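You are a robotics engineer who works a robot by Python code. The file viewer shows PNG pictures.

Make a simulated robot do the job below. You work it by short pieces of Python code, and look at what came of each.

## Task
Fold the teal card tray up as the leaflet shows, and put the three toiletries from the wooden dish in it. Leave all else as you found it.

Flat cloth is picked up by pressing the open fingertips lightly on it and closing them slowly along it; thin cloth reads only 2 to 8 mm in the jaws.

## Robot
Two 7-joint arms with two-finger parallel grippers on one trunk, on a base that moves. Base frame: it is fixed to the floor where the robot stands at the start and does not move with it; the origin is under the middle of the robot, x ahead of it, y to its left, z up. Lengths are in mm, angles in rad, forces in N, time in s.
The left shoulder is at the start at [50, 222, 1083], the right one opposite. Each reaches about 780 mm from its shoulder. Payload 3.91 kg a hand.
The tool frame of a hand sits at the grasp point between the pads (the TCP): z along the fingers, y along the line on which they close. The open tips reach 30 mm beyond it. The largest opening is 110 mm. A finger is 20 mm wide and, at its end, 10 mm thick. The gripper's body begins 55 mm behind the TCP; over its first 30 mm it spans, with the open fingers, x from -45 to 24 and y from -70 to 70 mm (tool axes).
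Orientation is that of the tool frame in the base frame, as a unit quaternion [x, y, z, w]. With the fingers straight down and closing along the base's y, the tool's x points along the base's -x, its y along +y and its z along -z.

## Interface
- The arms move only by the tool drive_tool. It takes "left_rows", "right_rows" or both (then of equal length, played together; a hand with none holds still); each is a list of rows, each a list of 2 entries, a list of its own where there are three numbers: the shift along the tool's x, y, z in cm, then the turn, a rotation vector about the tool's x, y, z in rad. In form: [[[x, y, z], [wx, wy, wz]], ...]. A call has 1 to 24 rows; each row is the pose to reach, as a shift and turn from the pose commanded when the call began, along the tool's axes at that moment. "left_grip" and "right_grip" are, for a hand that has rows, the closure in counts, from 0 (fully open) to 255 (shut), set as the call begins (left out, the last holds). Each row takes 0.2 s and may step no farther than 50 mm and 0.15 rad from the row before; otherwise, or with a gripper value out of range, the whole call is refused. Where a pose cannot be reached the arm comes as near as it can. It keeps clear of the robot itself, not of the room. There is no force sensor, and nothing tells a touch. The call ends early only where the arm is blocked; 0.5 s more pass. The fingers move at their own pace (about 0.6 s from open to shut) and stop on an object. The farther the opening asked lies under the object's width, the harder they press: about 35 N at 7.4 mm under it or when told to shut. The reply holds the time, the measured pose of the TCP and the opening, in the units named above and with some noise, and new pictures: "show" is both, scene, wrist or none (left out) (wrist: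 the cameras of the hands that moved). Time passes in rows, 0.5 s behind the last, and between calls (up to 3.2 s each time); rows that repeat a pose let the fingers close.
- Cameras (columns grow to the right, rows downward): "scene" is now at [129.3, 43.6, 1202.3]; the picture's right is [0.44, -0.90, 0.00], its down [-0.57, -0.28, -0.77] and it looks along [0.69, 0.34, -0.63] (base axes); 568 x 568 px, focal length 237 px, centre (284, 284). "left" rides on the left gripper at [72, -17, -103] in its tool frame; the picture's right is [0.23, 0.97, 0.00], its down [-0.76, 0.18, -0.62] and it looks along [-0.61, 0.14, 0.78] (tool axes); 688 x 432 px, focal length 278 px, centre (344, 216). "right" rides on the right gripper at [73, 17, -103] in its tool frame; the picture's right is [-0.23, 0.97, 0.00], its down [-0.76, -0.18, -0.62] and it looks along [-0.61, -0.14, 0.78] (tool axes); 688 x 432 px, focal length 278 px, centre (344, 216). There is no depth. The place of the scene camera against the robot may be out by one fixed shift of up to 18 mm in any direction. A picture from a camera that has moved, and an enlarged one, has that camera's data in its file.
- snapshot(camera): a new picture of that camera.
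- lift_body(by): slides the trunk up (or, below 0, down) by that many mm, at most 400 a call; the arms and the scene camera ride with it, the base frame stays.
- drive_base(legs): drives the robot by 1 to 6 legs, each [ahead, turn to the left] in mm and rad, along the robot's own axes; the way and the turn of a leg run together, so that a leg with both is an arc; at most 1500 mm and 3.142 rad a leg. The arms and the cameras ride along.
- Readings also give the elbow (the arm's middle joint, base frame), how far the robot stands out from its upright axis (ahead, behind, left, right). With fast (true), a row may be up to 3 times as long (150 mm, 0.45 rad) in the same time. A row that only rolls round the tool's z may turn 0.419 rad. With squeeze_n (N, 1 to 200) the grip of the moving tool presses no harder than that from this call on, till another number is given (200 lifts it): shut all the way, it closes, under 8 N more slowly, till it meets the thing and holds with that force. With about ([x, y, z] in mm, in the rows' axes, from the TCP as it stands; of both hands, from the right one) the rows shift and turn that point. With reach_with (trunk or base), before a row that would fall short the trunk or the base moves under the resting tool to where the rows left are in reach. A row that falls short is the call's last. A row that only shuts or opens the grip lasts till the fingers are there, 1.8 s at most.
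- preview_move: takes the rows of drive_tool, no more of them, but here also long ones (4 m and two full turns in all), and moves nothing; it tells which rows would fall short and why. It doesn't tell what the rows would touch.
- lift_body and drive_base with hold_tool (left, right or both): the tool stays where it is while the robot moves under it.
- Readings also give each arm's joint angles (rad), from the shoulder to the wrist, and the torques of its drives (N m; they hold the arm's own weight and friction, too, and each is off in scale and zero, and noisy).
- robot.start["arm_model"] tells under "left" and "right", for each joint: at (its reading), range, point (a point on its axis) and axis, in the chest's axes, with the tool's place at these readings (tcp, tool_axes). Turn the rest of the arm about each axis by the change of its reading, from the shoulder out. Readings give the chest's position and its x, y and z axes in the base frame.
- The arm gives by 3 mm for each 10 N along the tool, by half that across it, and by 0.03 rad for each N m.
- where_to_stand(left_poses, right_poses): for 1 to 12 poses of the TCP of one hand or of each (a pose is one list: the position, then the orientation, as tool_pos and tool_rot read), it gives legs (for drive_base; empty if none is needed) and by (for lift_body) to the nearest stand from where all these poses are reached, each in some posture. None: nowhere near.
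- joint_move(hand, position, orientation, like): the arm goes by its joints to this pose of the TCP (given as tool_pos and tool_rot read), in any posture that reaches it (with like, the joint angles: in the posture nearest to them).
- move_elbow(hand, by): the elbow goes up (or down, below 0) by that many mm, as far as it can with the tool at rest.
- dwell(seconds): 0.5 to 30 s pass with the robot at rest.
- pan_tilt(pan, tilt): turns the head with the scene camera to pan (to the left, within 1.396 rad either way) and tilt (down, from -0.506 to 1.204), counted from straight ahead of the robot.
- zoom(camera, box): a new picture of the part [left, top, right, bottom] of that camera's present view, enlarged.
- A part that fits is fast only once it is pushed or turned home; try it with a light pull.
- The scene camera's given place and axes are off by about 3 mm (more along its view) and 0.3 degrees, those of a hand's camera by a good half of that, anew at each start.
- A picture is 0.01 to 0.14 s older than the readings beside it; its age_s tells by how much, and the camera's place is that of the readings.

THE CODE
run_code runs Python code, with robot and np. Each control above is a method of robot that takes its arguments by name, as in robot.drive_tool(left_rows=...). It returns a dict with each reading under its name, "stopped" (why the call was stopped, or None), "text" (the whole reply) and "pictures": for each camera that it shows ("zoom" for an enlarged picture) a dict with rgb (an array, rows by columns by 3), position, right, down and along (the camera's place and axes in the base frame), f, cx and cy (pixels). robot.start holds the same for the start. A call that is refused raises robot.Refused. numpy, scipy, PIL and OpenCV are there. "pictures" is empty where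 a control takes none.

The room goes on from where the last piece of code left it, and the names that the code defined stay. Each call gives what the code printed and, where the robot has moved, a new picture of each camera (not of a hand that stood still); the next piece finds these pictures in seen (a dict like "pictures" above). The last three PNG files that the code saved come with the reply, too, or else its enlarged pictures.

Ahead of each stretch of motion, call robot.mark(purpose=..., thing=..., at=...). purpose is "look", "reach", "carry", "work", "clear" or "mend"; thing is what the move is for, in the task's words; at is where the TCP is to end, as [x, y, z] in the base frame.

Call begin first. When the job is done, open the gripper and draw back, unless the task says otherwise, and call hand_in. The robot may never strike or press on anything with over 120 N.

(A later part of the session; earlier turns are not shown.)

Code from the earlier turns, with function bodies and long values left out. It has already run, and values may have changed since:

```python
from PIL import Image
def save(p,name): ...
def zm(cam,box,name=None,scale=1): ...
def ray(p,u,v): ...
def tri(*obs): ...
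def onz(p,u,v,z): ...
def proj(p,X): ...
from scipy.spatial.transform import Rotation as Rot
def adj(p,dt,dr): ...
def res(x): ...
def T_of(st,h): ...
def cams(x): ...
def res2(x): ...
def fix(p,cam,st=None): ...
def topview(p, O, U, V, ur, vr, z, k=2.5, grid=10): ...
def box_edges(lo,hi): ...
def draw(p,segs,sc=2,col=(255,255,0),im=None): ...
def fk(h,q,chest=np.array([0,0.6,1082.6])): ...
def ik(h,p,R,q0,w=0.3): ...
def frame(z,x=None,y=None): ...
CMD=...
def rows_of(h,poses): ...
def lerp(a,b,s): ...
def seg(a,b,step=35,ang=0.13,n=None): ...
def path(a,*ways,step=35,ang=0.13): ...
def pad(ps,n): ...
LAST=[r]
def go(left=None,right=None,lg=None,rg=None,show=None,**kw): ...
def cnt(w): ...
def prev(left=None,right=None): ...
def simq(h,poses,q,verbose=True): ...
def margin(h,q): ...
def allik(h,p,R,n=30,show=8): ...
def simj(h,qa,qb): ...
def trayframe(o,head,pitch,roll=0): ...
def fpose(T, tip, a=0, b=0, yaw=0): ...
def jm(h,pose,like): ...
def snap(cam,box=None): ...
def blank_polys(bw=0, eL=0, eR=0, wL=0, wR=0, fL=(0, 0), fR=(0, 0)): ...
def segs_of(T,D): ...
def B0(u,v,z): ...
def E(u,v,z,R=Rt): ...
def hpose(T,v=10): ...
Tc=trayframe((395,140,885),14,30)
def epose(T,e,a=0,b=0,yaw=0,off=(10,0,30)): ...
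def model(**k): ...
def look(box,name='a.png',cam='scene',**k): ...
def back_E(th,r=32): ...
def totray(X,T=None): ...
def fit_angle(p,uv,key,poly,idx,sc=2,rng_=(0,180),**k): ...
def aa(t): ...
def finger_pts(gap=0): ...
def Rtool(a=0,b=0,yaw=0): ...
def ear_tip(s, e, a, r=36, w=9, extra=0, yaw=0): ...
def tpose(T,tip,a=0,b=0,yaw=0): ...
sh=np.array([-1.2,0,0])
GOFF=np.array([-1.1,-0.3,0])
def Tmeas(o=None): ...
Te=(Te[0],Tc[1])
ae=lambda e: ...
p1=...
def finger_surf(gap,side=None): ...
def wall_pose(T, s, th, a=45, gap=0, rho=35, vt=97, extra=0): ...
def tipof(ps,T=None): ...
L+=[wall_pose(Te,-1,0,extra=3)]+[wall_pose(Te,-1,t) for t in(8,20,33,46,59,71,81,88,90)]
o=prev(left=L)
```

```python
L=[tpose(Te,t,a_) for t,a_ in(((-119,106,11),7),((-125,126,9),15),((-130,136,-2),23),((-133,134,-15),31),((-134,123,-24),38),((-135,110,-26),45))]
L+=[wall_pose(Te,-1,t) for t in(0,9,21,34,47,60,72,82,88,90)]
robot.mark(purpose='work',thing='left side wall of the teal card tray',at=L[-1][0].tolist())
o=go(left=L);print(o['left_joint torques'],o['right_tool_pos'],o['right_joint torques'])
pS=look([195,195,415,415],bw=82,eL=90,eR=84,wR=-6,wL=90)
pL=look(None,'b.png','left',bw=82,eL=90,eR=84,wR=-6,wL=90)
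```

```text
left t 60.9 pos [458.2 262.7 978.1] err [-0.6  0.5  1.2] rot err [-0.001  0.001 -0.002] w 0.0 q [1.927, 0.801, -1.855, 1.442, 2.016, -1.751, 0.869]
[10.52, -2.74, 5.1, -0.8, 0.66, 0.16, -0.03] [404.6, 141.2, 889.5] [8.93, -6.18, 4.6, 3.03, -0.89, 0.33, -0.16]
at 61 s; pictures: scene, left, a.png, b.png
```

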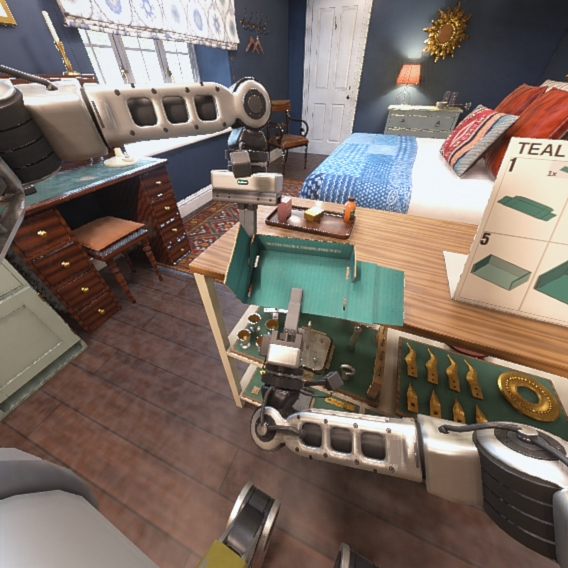

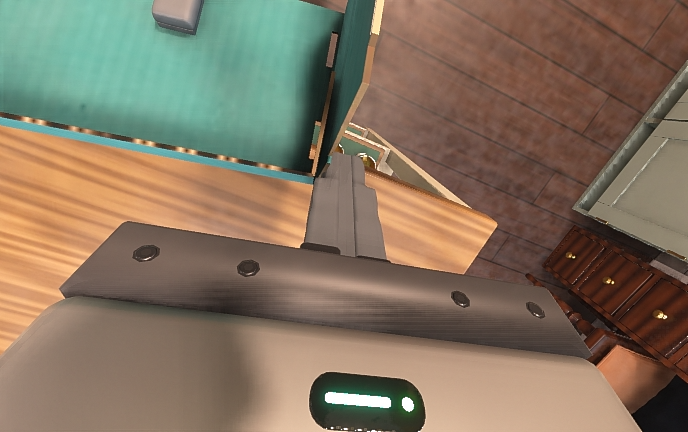

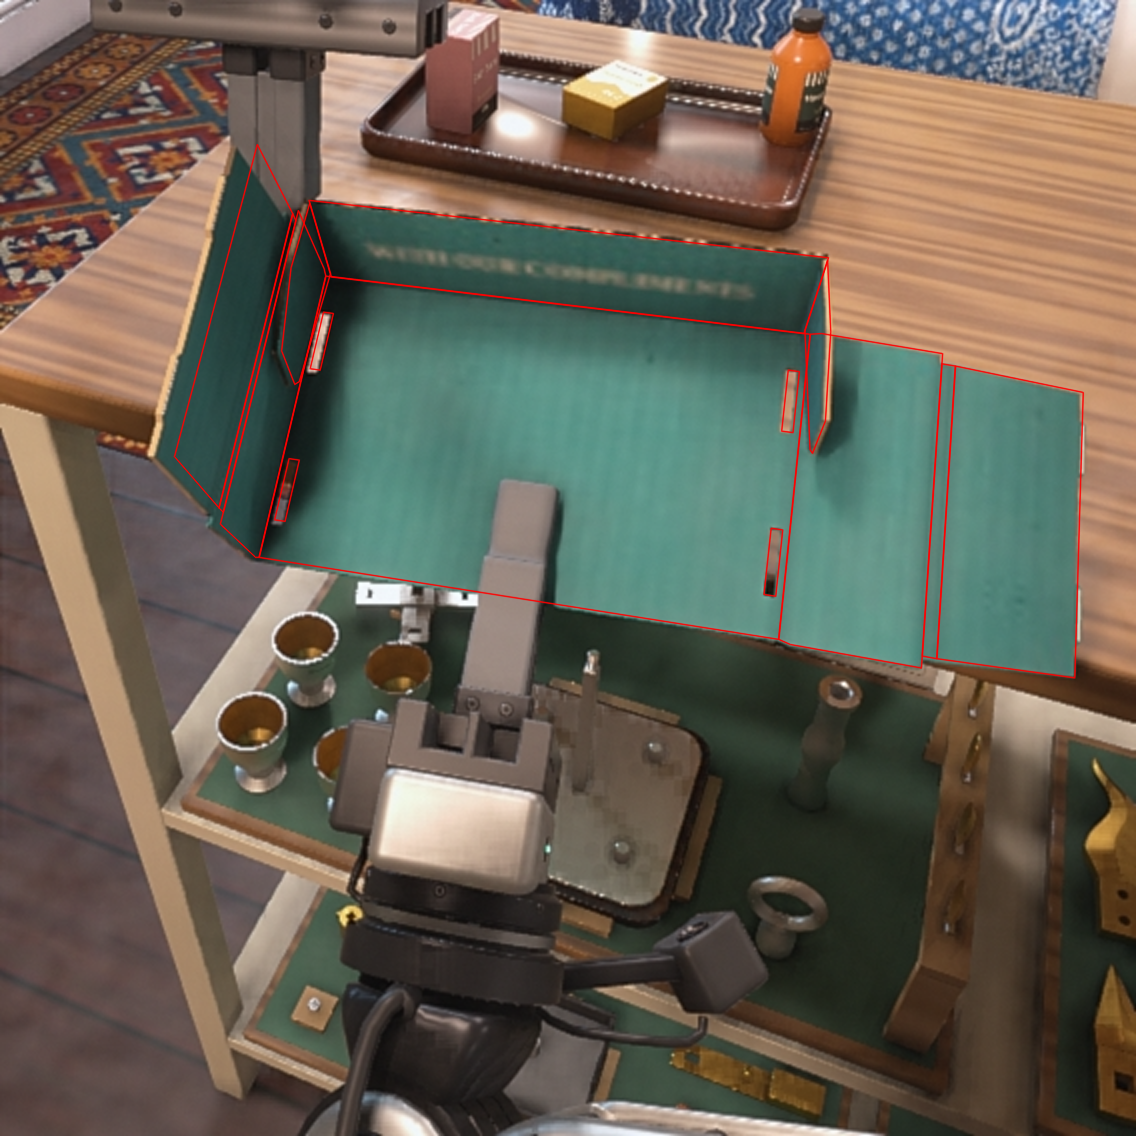

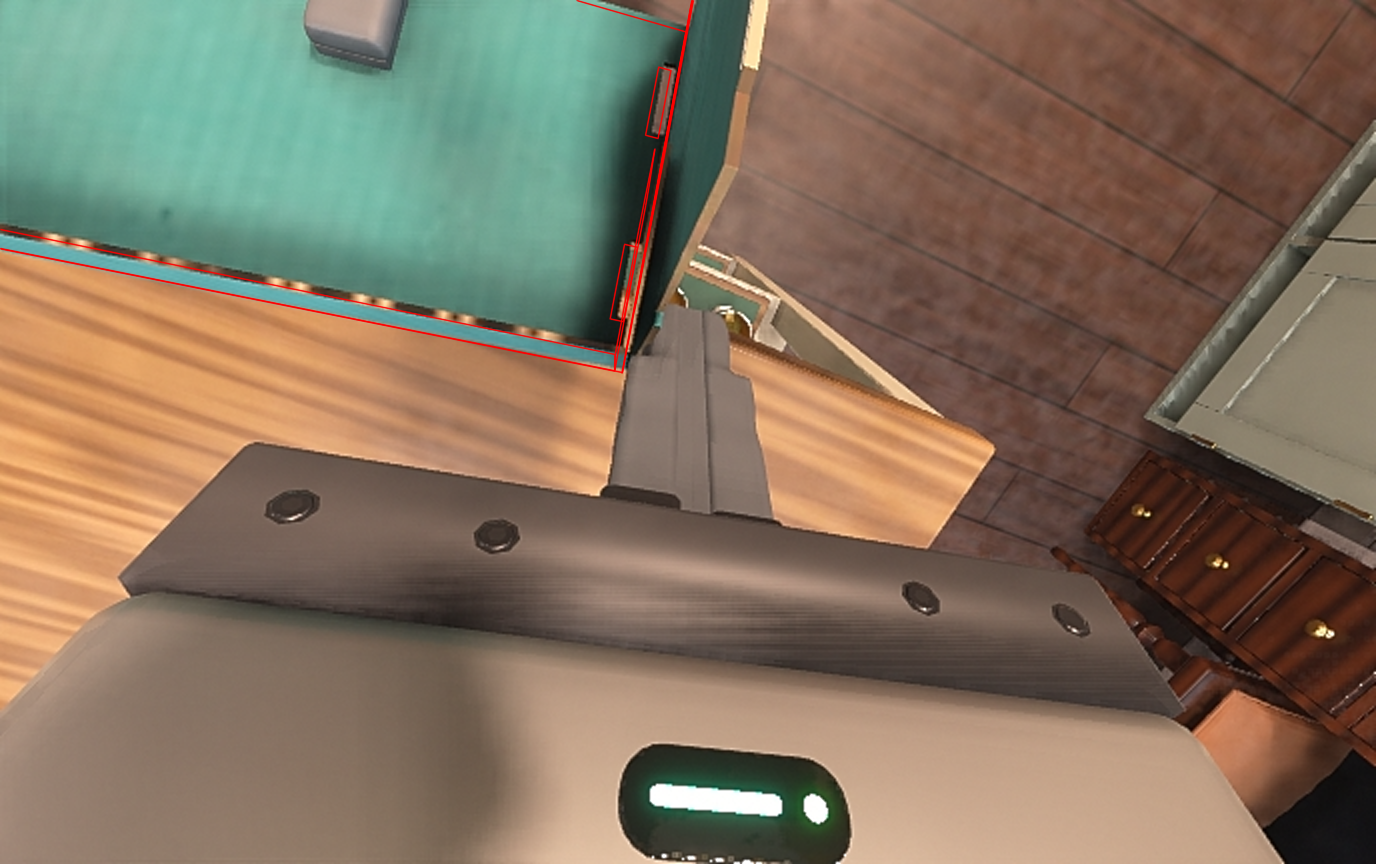

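```python
G=46
L1=[wall_pose(Te,-1,t,vt=v_) for t,v_ in((78,97),(63,98),(48,100),(40,110))]+[tpose(Te,t,45) for t in((-112,134,6),(-75,142,6),(-30,142,4))]
def cpose(T,s,I,a,gap,b=0):
    # I: tray position of the inner finger's front tip corner on the pad side
    return epose(T,I,a,b,0,off=(10,s*gap/2,30))
aR=42
w0=wall_pose(Te,1,-6,a=aR,gap=G)
print(tipof(w0))
L2=[tpose(Te,t,a_) for t,a_ in(((16,141,0),44),((62,139,-6),43),((106,137,-15),aR),((141,131,-26),aR),((152,116,-33),aR))]
L2+=[wall_pose(Te,1,t,a=aR,gap=G,rho=36) for t in(-7,4,17,31,45,59,72,83,90,92)]
print([tipof(p) for p in L2])
o=prev(left=L1+L2)
q=np.array(LAST[0]['left_joint angles'])
for ps in L2:
    q,e=ik('left',*ps,q,w=0.1);print(q.round(2),round(e,1))
```

```text
[148. 104. -28.]
[array([ 16., 141.,   0.]), array([ 62., 139.,  -6.]), array([106., 137., -15.]), array([141., 131., -26.]), array([152., 116., -33.]), array([149., 104., -29.]), array([162., 104., -22.]), array([161., 104., -14.]), array([157., 104.,  -6.]), array([152., 104.,   1.]), array([145., 104.,   7.]), array([138., 104.,  10.]), array([131., 104.,  12.]), array([127., 104.,  12.]), array([125., 104.,  12.])]
every row is in reach
[ 1.9   0.38 -1.91  1.03  2.12 -1.71  0.85] 0.0
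[ 1.86  0.24 -1.88  0.91  2.11 -1.7   0.88] 0.0
[ 1.8   0.09 -1.85  0.74  2.07 -1.71  0.87] 0.0
[ 1.74 -0.07 -1.8   0.5   2.01 -1.75  0.82] 0.0
[ 1.72 -0.07 -1.78  0.56  2.   -1.71  0.87] 0.0
[ 1.74  0.   -1.79  0.72  2.02 -1.67  0.95] 0.0
[ 1.74 -0.05 -1.79  0.66  2.02 -1.69  0.95] 0.0
[ 1.76 -0.03 -1.79  0.7   2.04 -1.69  0.97] 0.0
[ 1.78 -0.01 -1.8   0.75  2.06 -1.69  0.99] 0.0
[ 1.8   0.02 -1.81  0.81  2.07 -1.68  1.01] 0.0
[ 1.82  0.06 -1.81  0.86  2.09 -1.68  1.03] 0.0
[ 1.84  0.09 -1.82  0.91  2.1  -1.67  1.04] 0.0
[ 1.85  0.12 -1.82  0.95  2.1  -1.67  1.05] 0.0
[ 1.85  0.13 -1.82  0.97  2.1  -1.66  1.05] 0.0
[ 1.85  0.14 -1.82  0.97  2.1  -1.66  1.05] 0.0
at 61 s; pictures: scene
```

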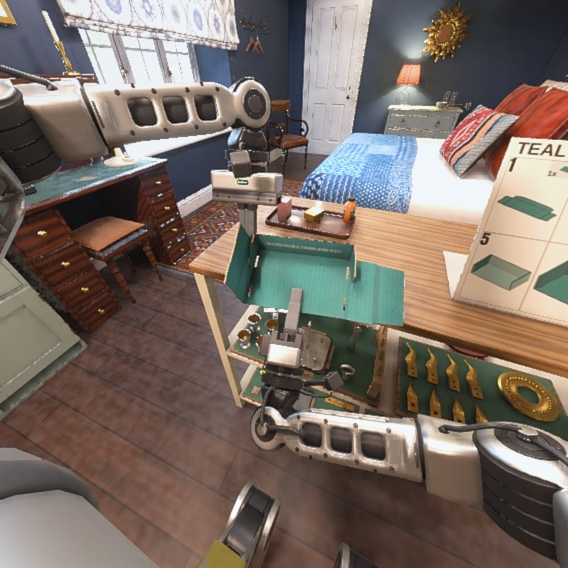

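```python
robot.mark(purpose='reach',thing='right side wall of the teal card tray',at=w0[0].tolist())
o=go(left=L1)
L2=[tpose(Te,t,a_) for t,a_ in(((16,141,0),44),((62,139,-6),43),((106,137,-15),aR),((142,130,-26),aR),((159,116,-32),aR),((162,106,-31),aR))]
L2+=[wall_pose(Te,1,t,a=aR,gap=G,rho=36) for t in(4,17,31,45,59,72,83,90,92)]
robot.mark(purpose='work',thing='right side wall of the teal card tray',at=L2[-1][0].tolist())
o=go(left=L2,lg=cnt(G));print(o['left_joint torques'],o['right_tool_pos'],o['right_joint torques'])
pS=look([195,195,415,415],bw=82,eL=84,eR=90,wR=90,wL=45)
pL=look(None,'b.png','left',bw=82,eL=84,eR=90,wR=90,wL=45)
```

```text
left t 62.7 pos [513.8 199.9 988.2] err [ 1.1 -1.3  0.4] rot err [-0.     0.001  0.   ] w 0.0 q [1.869, 0.51, -1.815, 1.107, 2.04, -1.784, 0.836]
left t 65.9 pos [512.8  40.3 977.5] err [-0.3 -0.9  0.8] rot err [-0.001  0.002  0.002] w 46.5 q [1.827, 0.143, -1.773, 0.977, 2.056, -1.682, 1.065]
[13.56, 1.94, 3.55, -1.24, 0.1, -0.33, 0.01] [404.5, 141.8, 888.6] [9.95, -3.84, 4.75, 1.95, -0.66, -0.63, -0.11]
at 66 s; pictures: scene, left, a.png, b.png
```

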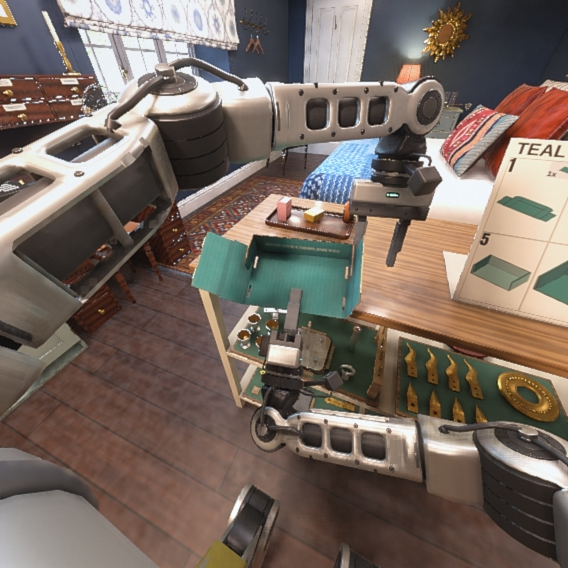

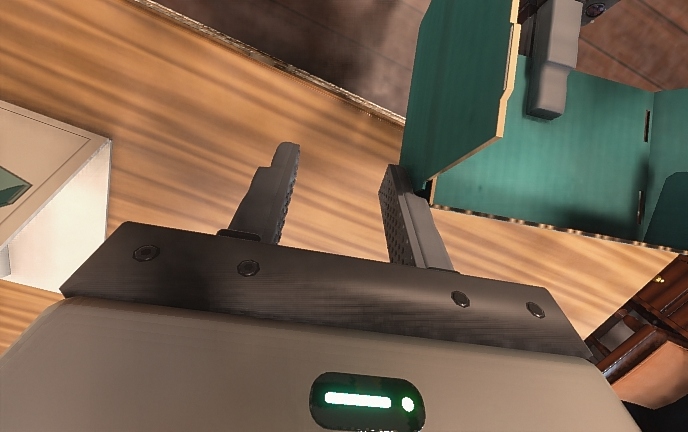

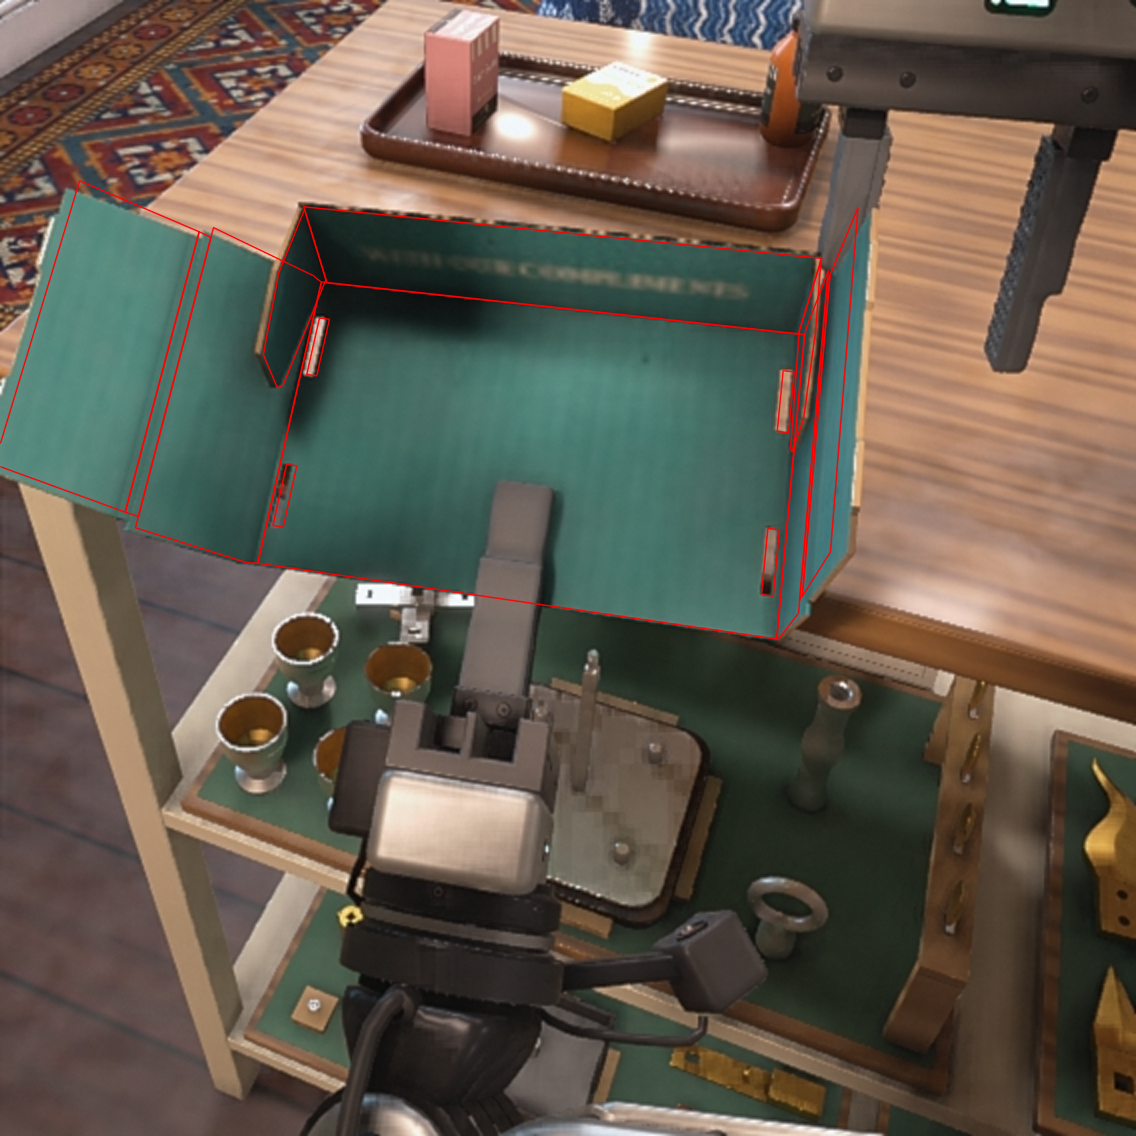

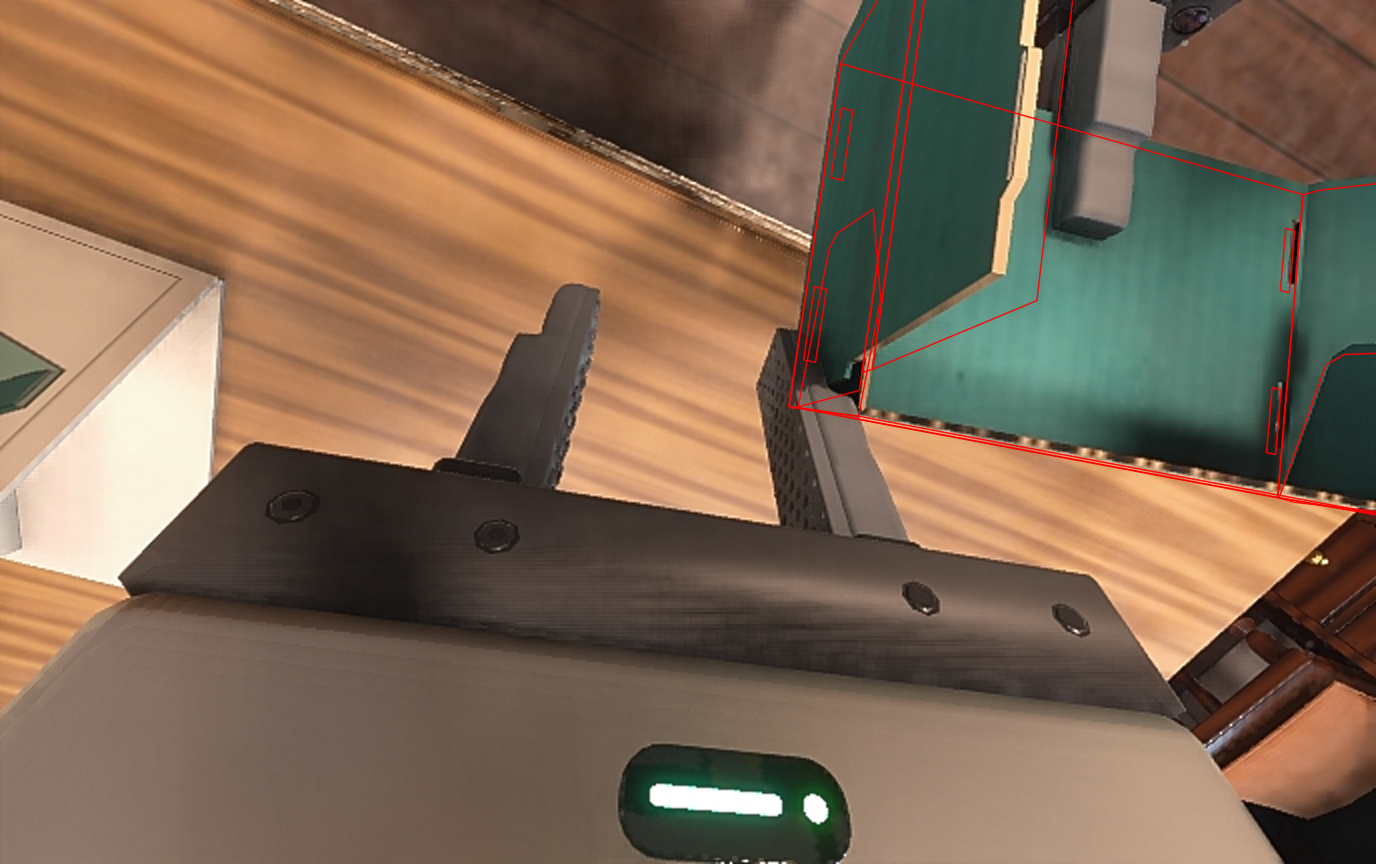

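```python
p4=snap('left',[450,0,565,150]);p5=snap('left',[370,150,485,222])
Image.fromarray(np.vstack([p4['rgb'],p5['rgb']])).resize((1032,1296),Image.LANCZOS).save('a.png')
p2=snap('scene',[335,228,380,273]);p3=snap('scene',[335,270,385,320])
Image.fromarray(np.hstack([p2['rgb'],p3['rgb']])).save('b.png')
print(fit_angle(pL,(1006,272),'wR','flapR',2,rng_=(60,120)),fit_angle(pS,(851,553),'wR','flapR',1,rng_=(60,120)),fit_angle(pS,(68,189),'wL','flapL',2,rng_=(0,120)))
```

```text
(np.float64(87.0), np.float64(21.4)) (np.float64(87.0), np.float64(1.9)) (np.float64(39.0), np.float64(2.5))
at 66 s; pictures: a.png, b.png
```

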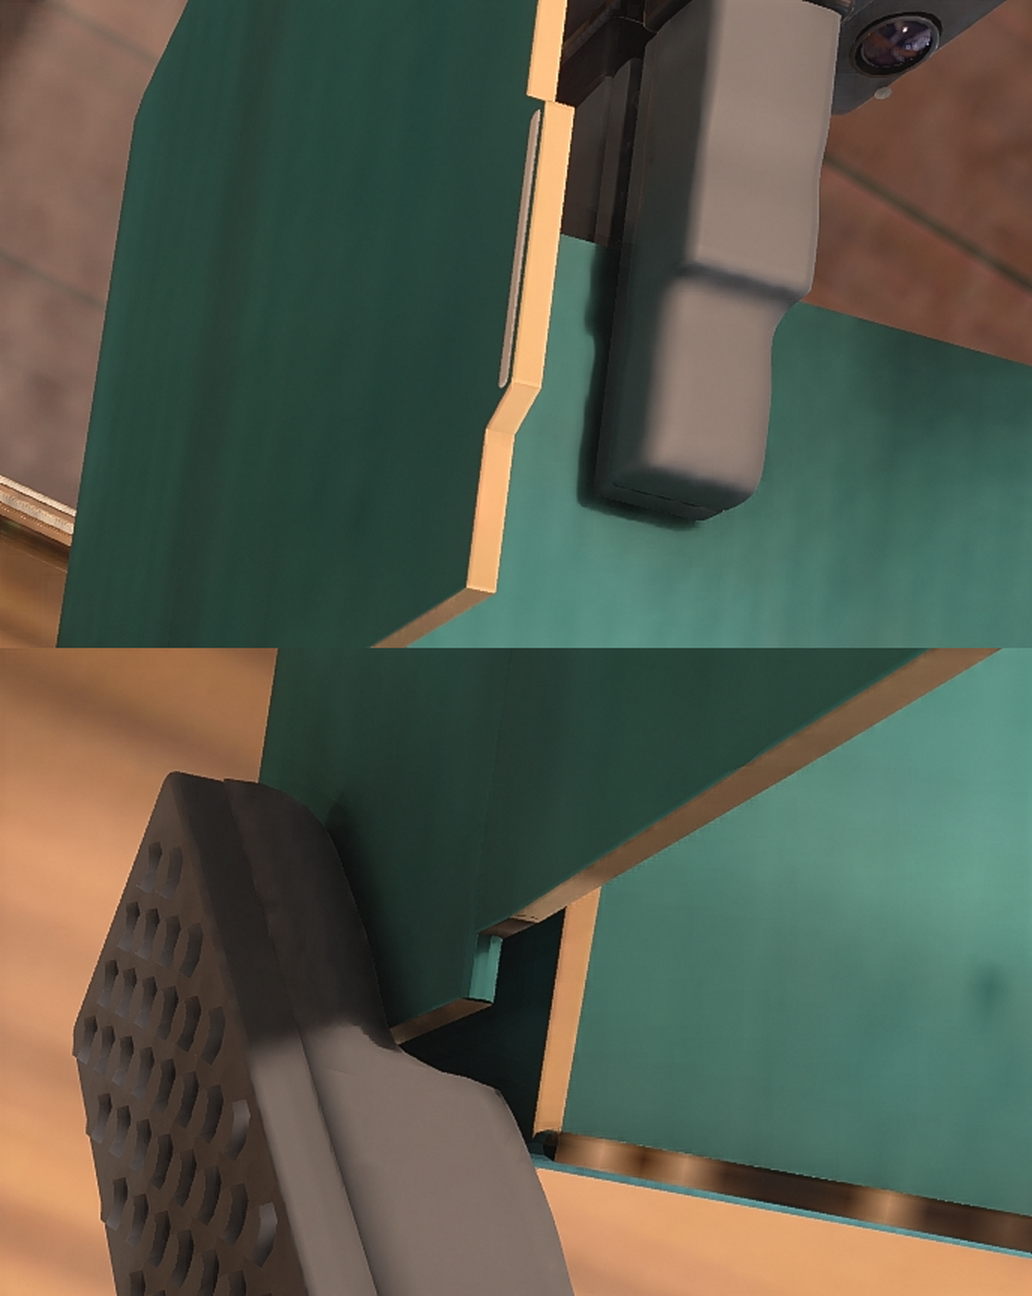

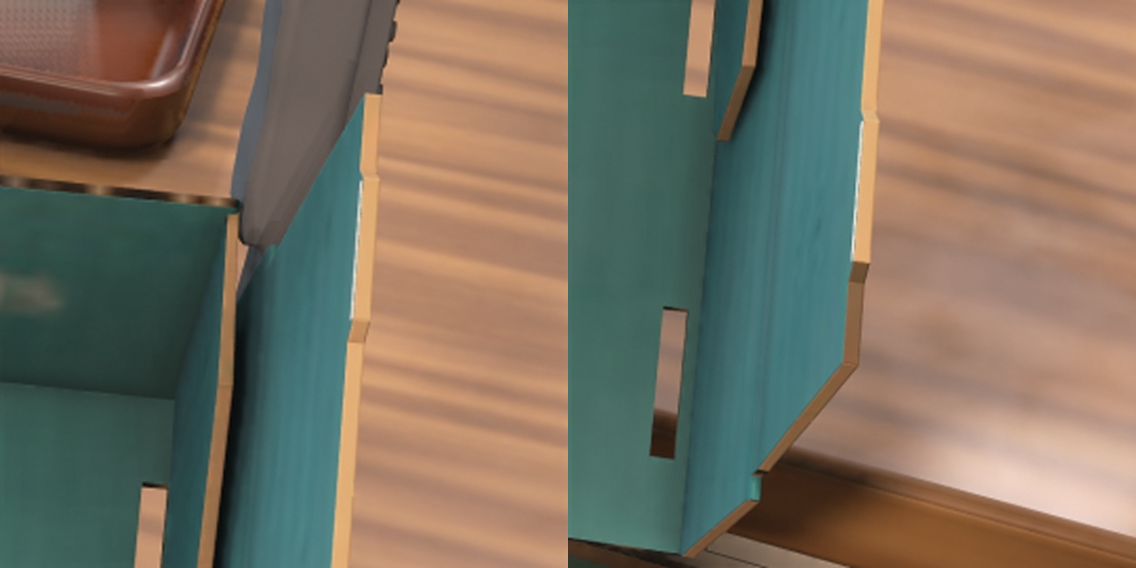

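```python
def ipose(T,s,u,v,w,a,gap,b=0):
    # rear tip corner of the inner finger's pad at (s*u, v, w); b>0 points the fingers inward
    return epose(T,(s*u,v,w),a,-s*b,0,off=(-10,s*gap/2,30))
p,R=CMD['left'];print(totray(p+R@[-10,23,30],Te))
G=46.3
L=[ipose(Te,1,u,v,w,a_,G) for u,v,w,a_ in((105,106,16,40),(107,97,32,36),(107,84,48,31),(105,71,61,27),(97,65,66,25),(87,63,66,25),(78,63,63,25),(72,63,56,25),(70,63,48,25))]
o=prev(left=L)
robot.mark(purpose='work',thing='right flap of the teal card tray',at=L[-1][0].tolist())
o=go(left=L);print(o['left_joint torques'],o['right_tool_pos'],o['right_joint torques'])
pS=look([270,205,410,345],bw=82,eL=84,eR=90,wR=90,wL=39,fR=(45,45))
pL=look([170,0,520,260],'b.png','left',bw=82,eL=84,eR=90,wR=90,wL=39,fR=(45,45))
```

```text
[102.44313078 111.86289651   5.77493026]
every row is in reach
left t 68.2 pos [439.6  49.4 994.3] err [ 4.6 -5.6  7.9] rot err [-0.023 -0.022 -0.023] w 43.6 q [2.035, 0.377, -1.819, 1.681, 1.892, -1.426, 1.461]
[4.54, 3.92, -3.08, 3.65, 2.23, -4.21, 0.69] [393.5, 148.3, 885.5] [14.93, 3.76, 12.45, -1.17, 0.8, -4.21, 0.5]
at 69 s; pictures: scene, right, left, a.png, b.png
```

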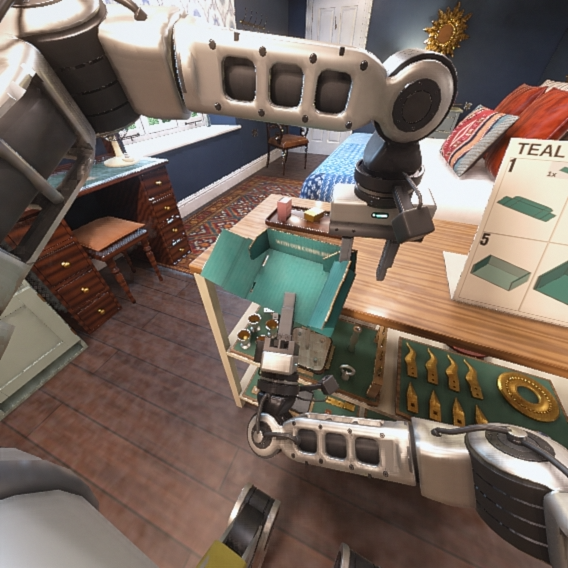

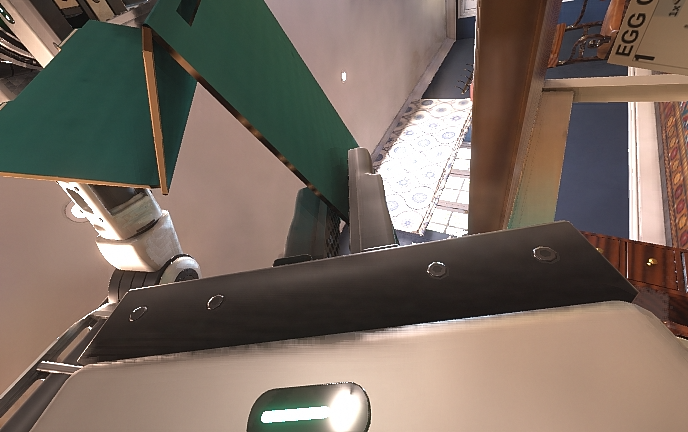

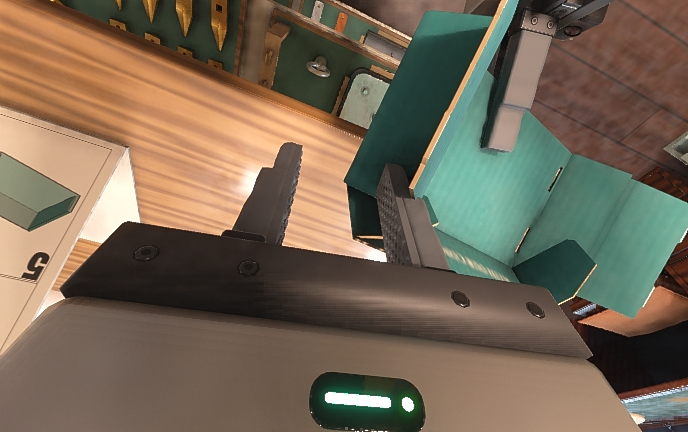

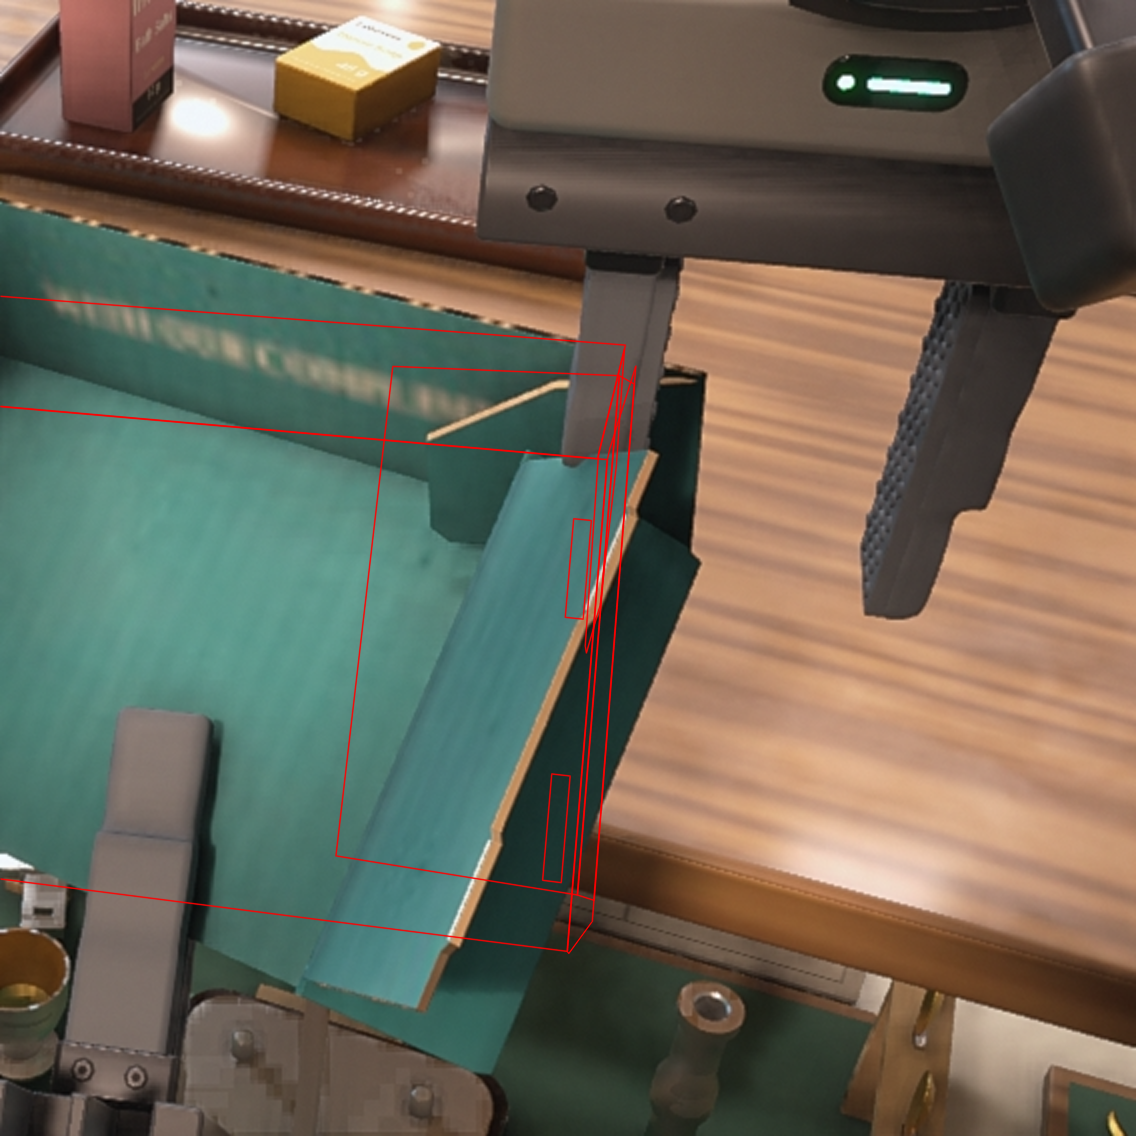

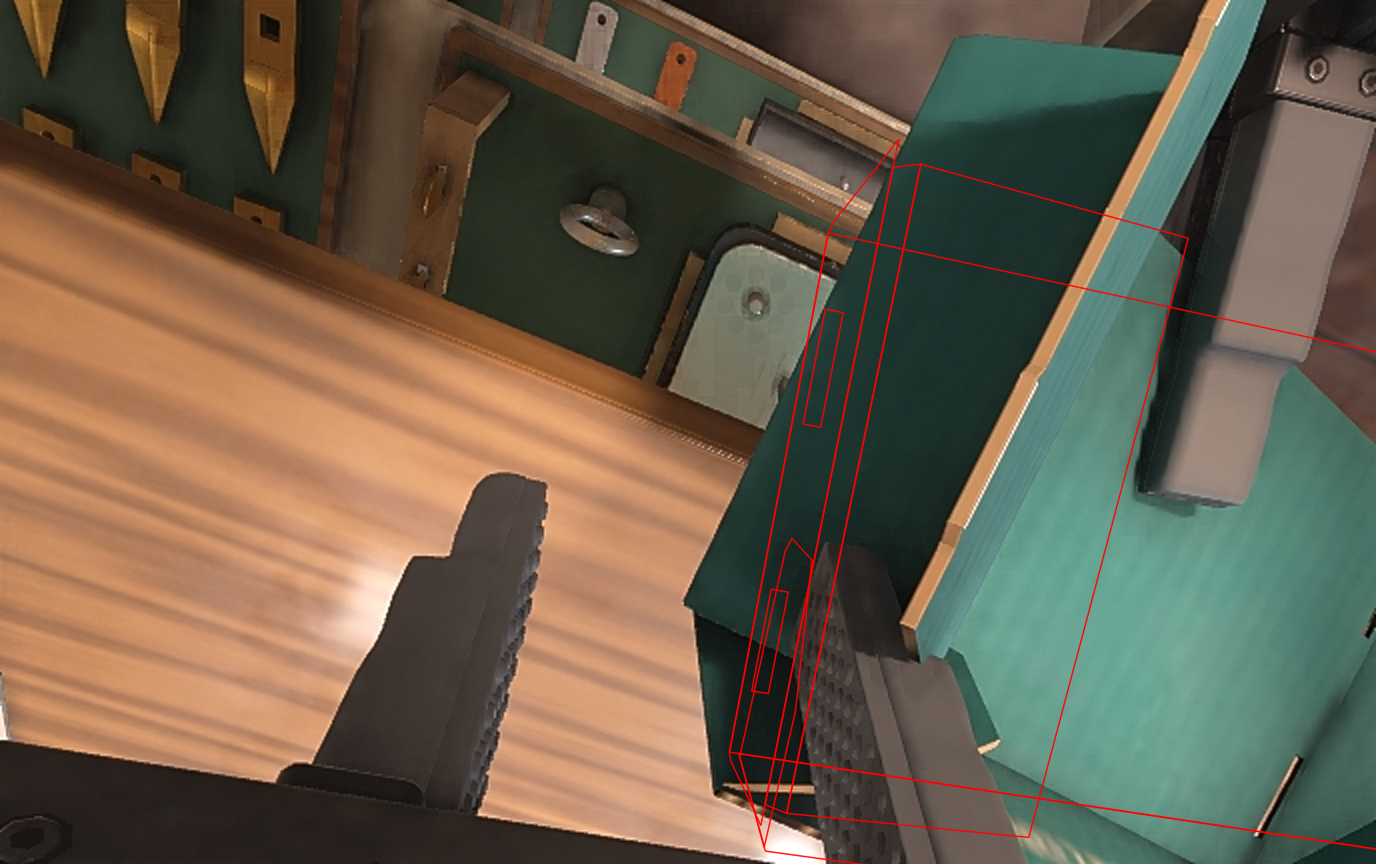

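```python
print(LAST[0]['text'])
pS=snap('scene',[190,195,400,405]);Image.fromarray(pS['rgb']).resize((1136,1136),Image.LANCZOS).save('a.png')
pR=snap('right',[220,90,460,280]);Image.fromarray(pR['rgb']).resize((1376,864),Image.LANCZOS).save('b.png')
p,R=T_of(LAST[0],'left');print(totray(p+R@[-10,22,30],Te))
```

```text
t: 68.2
left_tool_pos: [439.6, 49.4, 994.3]
left_tool_rot: [-0.111, 0.992, -0.008, 0.053]
left_gripper_width: 43.6
left_joint angles: [2.035, 0.377, -1.819, 1.681, 1.892, -1.426, 1.461]
left_joint torques: [4.54, 3.92, -3.08, 3.65, 2.23, -4.21, 0.69]
left_elbow: [304.2, 310.0, 1204.5]
right_tool_pos: [393.5, 148.3, 885.5]
right_tool_rot: [-0.392, 0.287, -0.538, 0.689]
right_gripper_width: 7.0
right_joint angles: [0.906, -0.154, -1.983, 1.358, -1.171, -1.693, 0.314]
right_joint torques: [14.93, 3.76, 12.45, -1.17, 0.8, -4.21, 0.5]
right_elbow: [276.1, -158.0, 896.2]
left joints allow a turn about the tool's z of: [4.538, -1.92]
trunk travel left (down, up): [-325.0, 157.0]
robot x, y, heading: [1.2, 1.6, 0.0]
stands out: [481.0, 293.0, 376.0, 293.0]
chest position: [0.7, 0.1, 1082.9]
chest axes: [[1.0, 0.0, 0.0001], [0.0, 1.0, 0.0001], [-0.0001, -0.0001, 1.0]]
head pan, tilt: [0.449, 0.723]
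[78.75661587 70.24276434 52.44066884]
at 69 s; pictures: a.png, b.png
```

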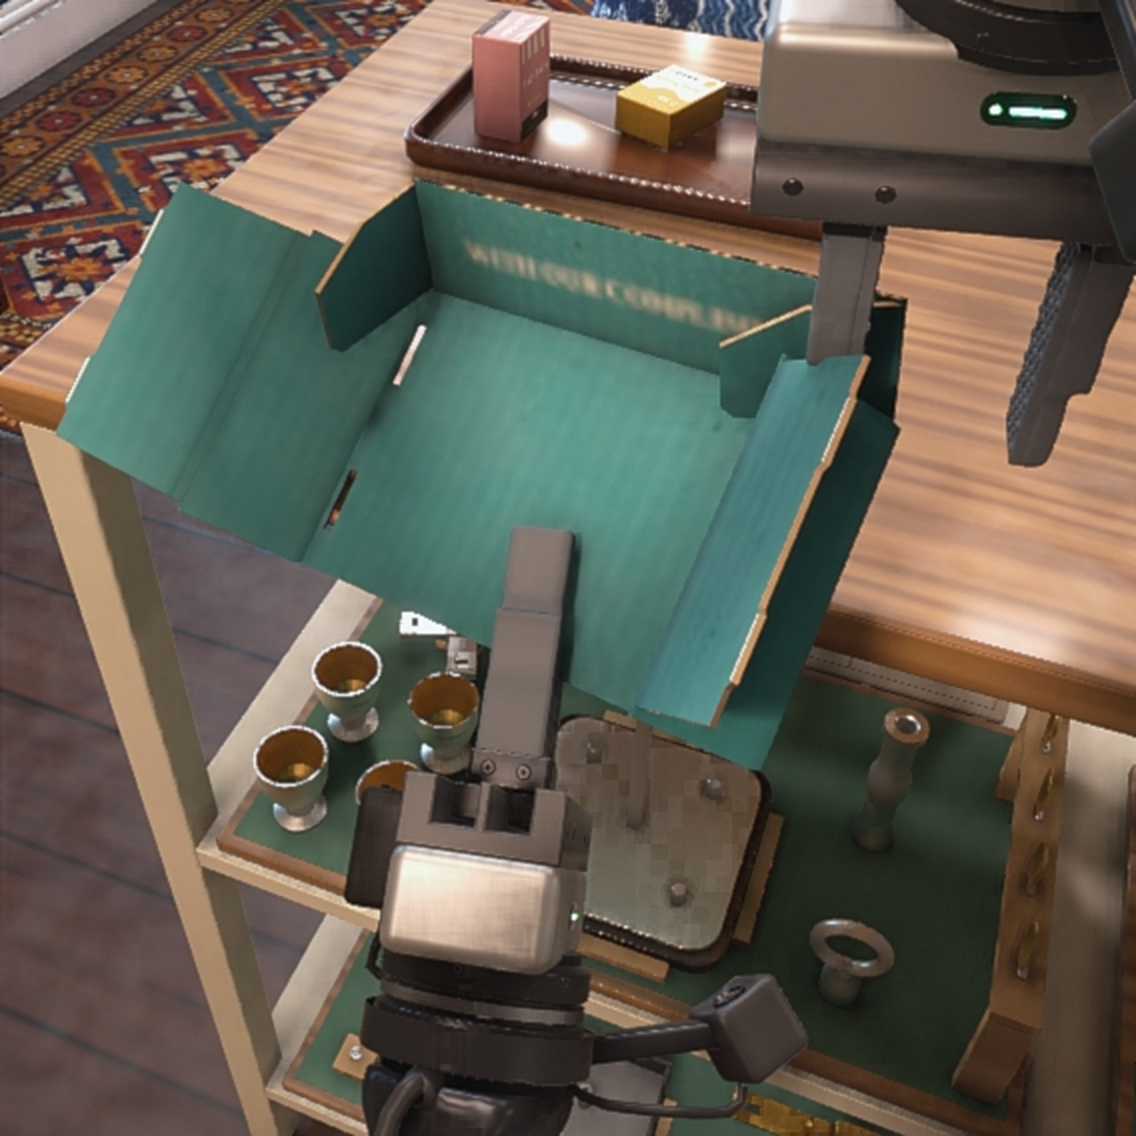

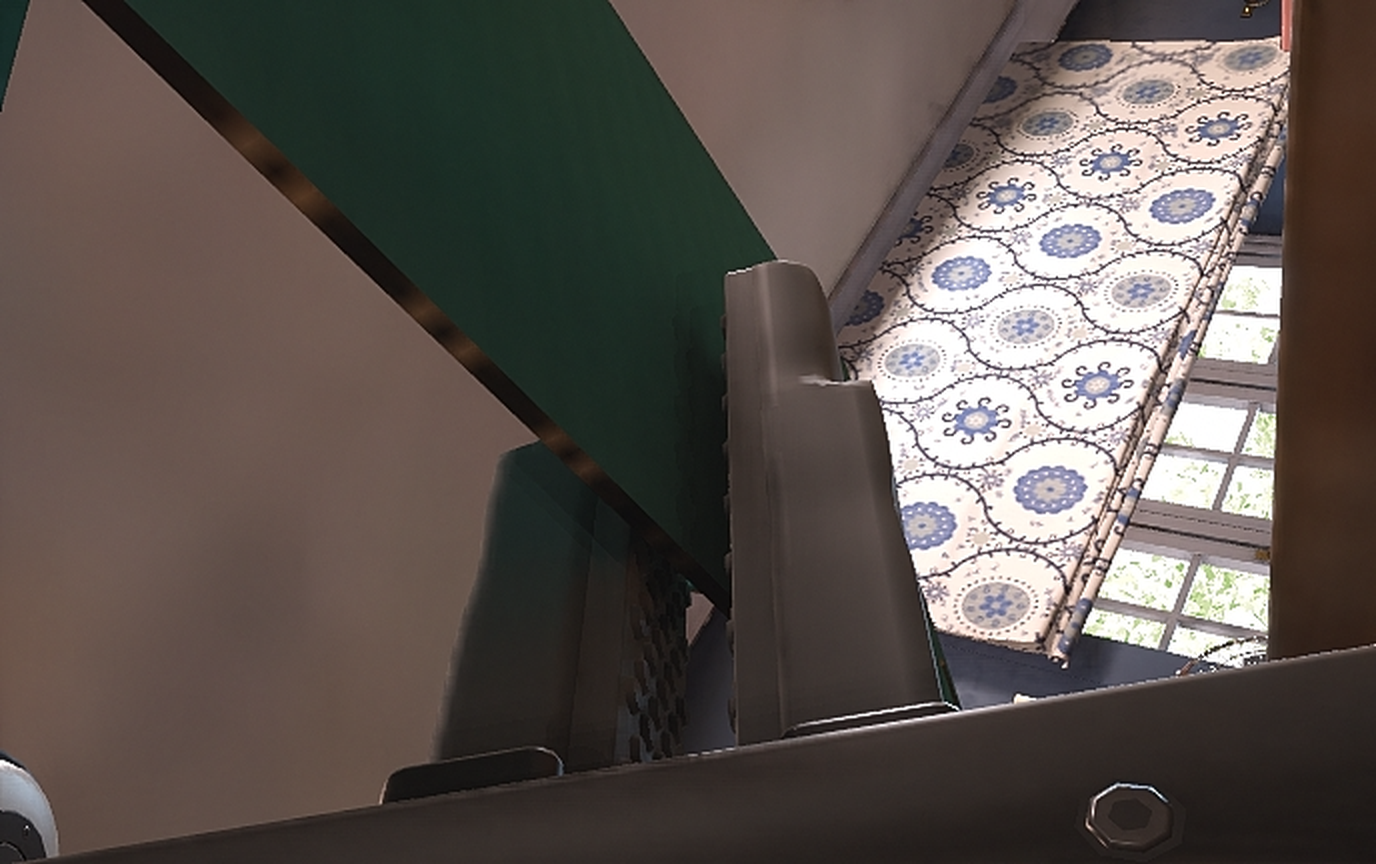

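```python
L=[ipose(Te,1,u,v,w,a_,G) for u,v,w,a_ in((76,69,53,25),(84,75,58,25),(95,80,62,25),(108,85,64,25),(122,89,64,25),(135,92,63,25),(144,94,62,25))]
robot.mark(purpose='mend',thing='right flap of the teal card tray',at=L[-1][0].tolist())
o=go(left=L,show='both');print(o['left_joint torques'],o['right_tool_pos'],o['right_joint torques'],o['right_gripper_width'])
pS=look([190,195,420,425],bw=82,eL=84,eR=90,wR=68,wL=39,fR=(-12,-12))
pR=look(None,'b.png','right',bw=82,eL=84,eR=90,wR=68,wL=39,fR=(-12,-12))
```

```text
left t 70.7 pos [ 472.9  -11.5 1013.3] err [ 0.7  0.5 -0.8] rot err [-0.001  0.     0.003] w 46.5 q [2.011, 0.12, -1.794, 1.326, 1.95, -1.513, 1.396]
[11.72, 1.65, 4.51, -2.03, -0.18, 0.16, 0.02] [404.0, 142.9, 890.4] [9.25, -4.84, 4.47, 2.2, -0.76, -0.19, -0.07] 1.0
at 71 s; pictures: scene, right, left, a.png, b.png
```

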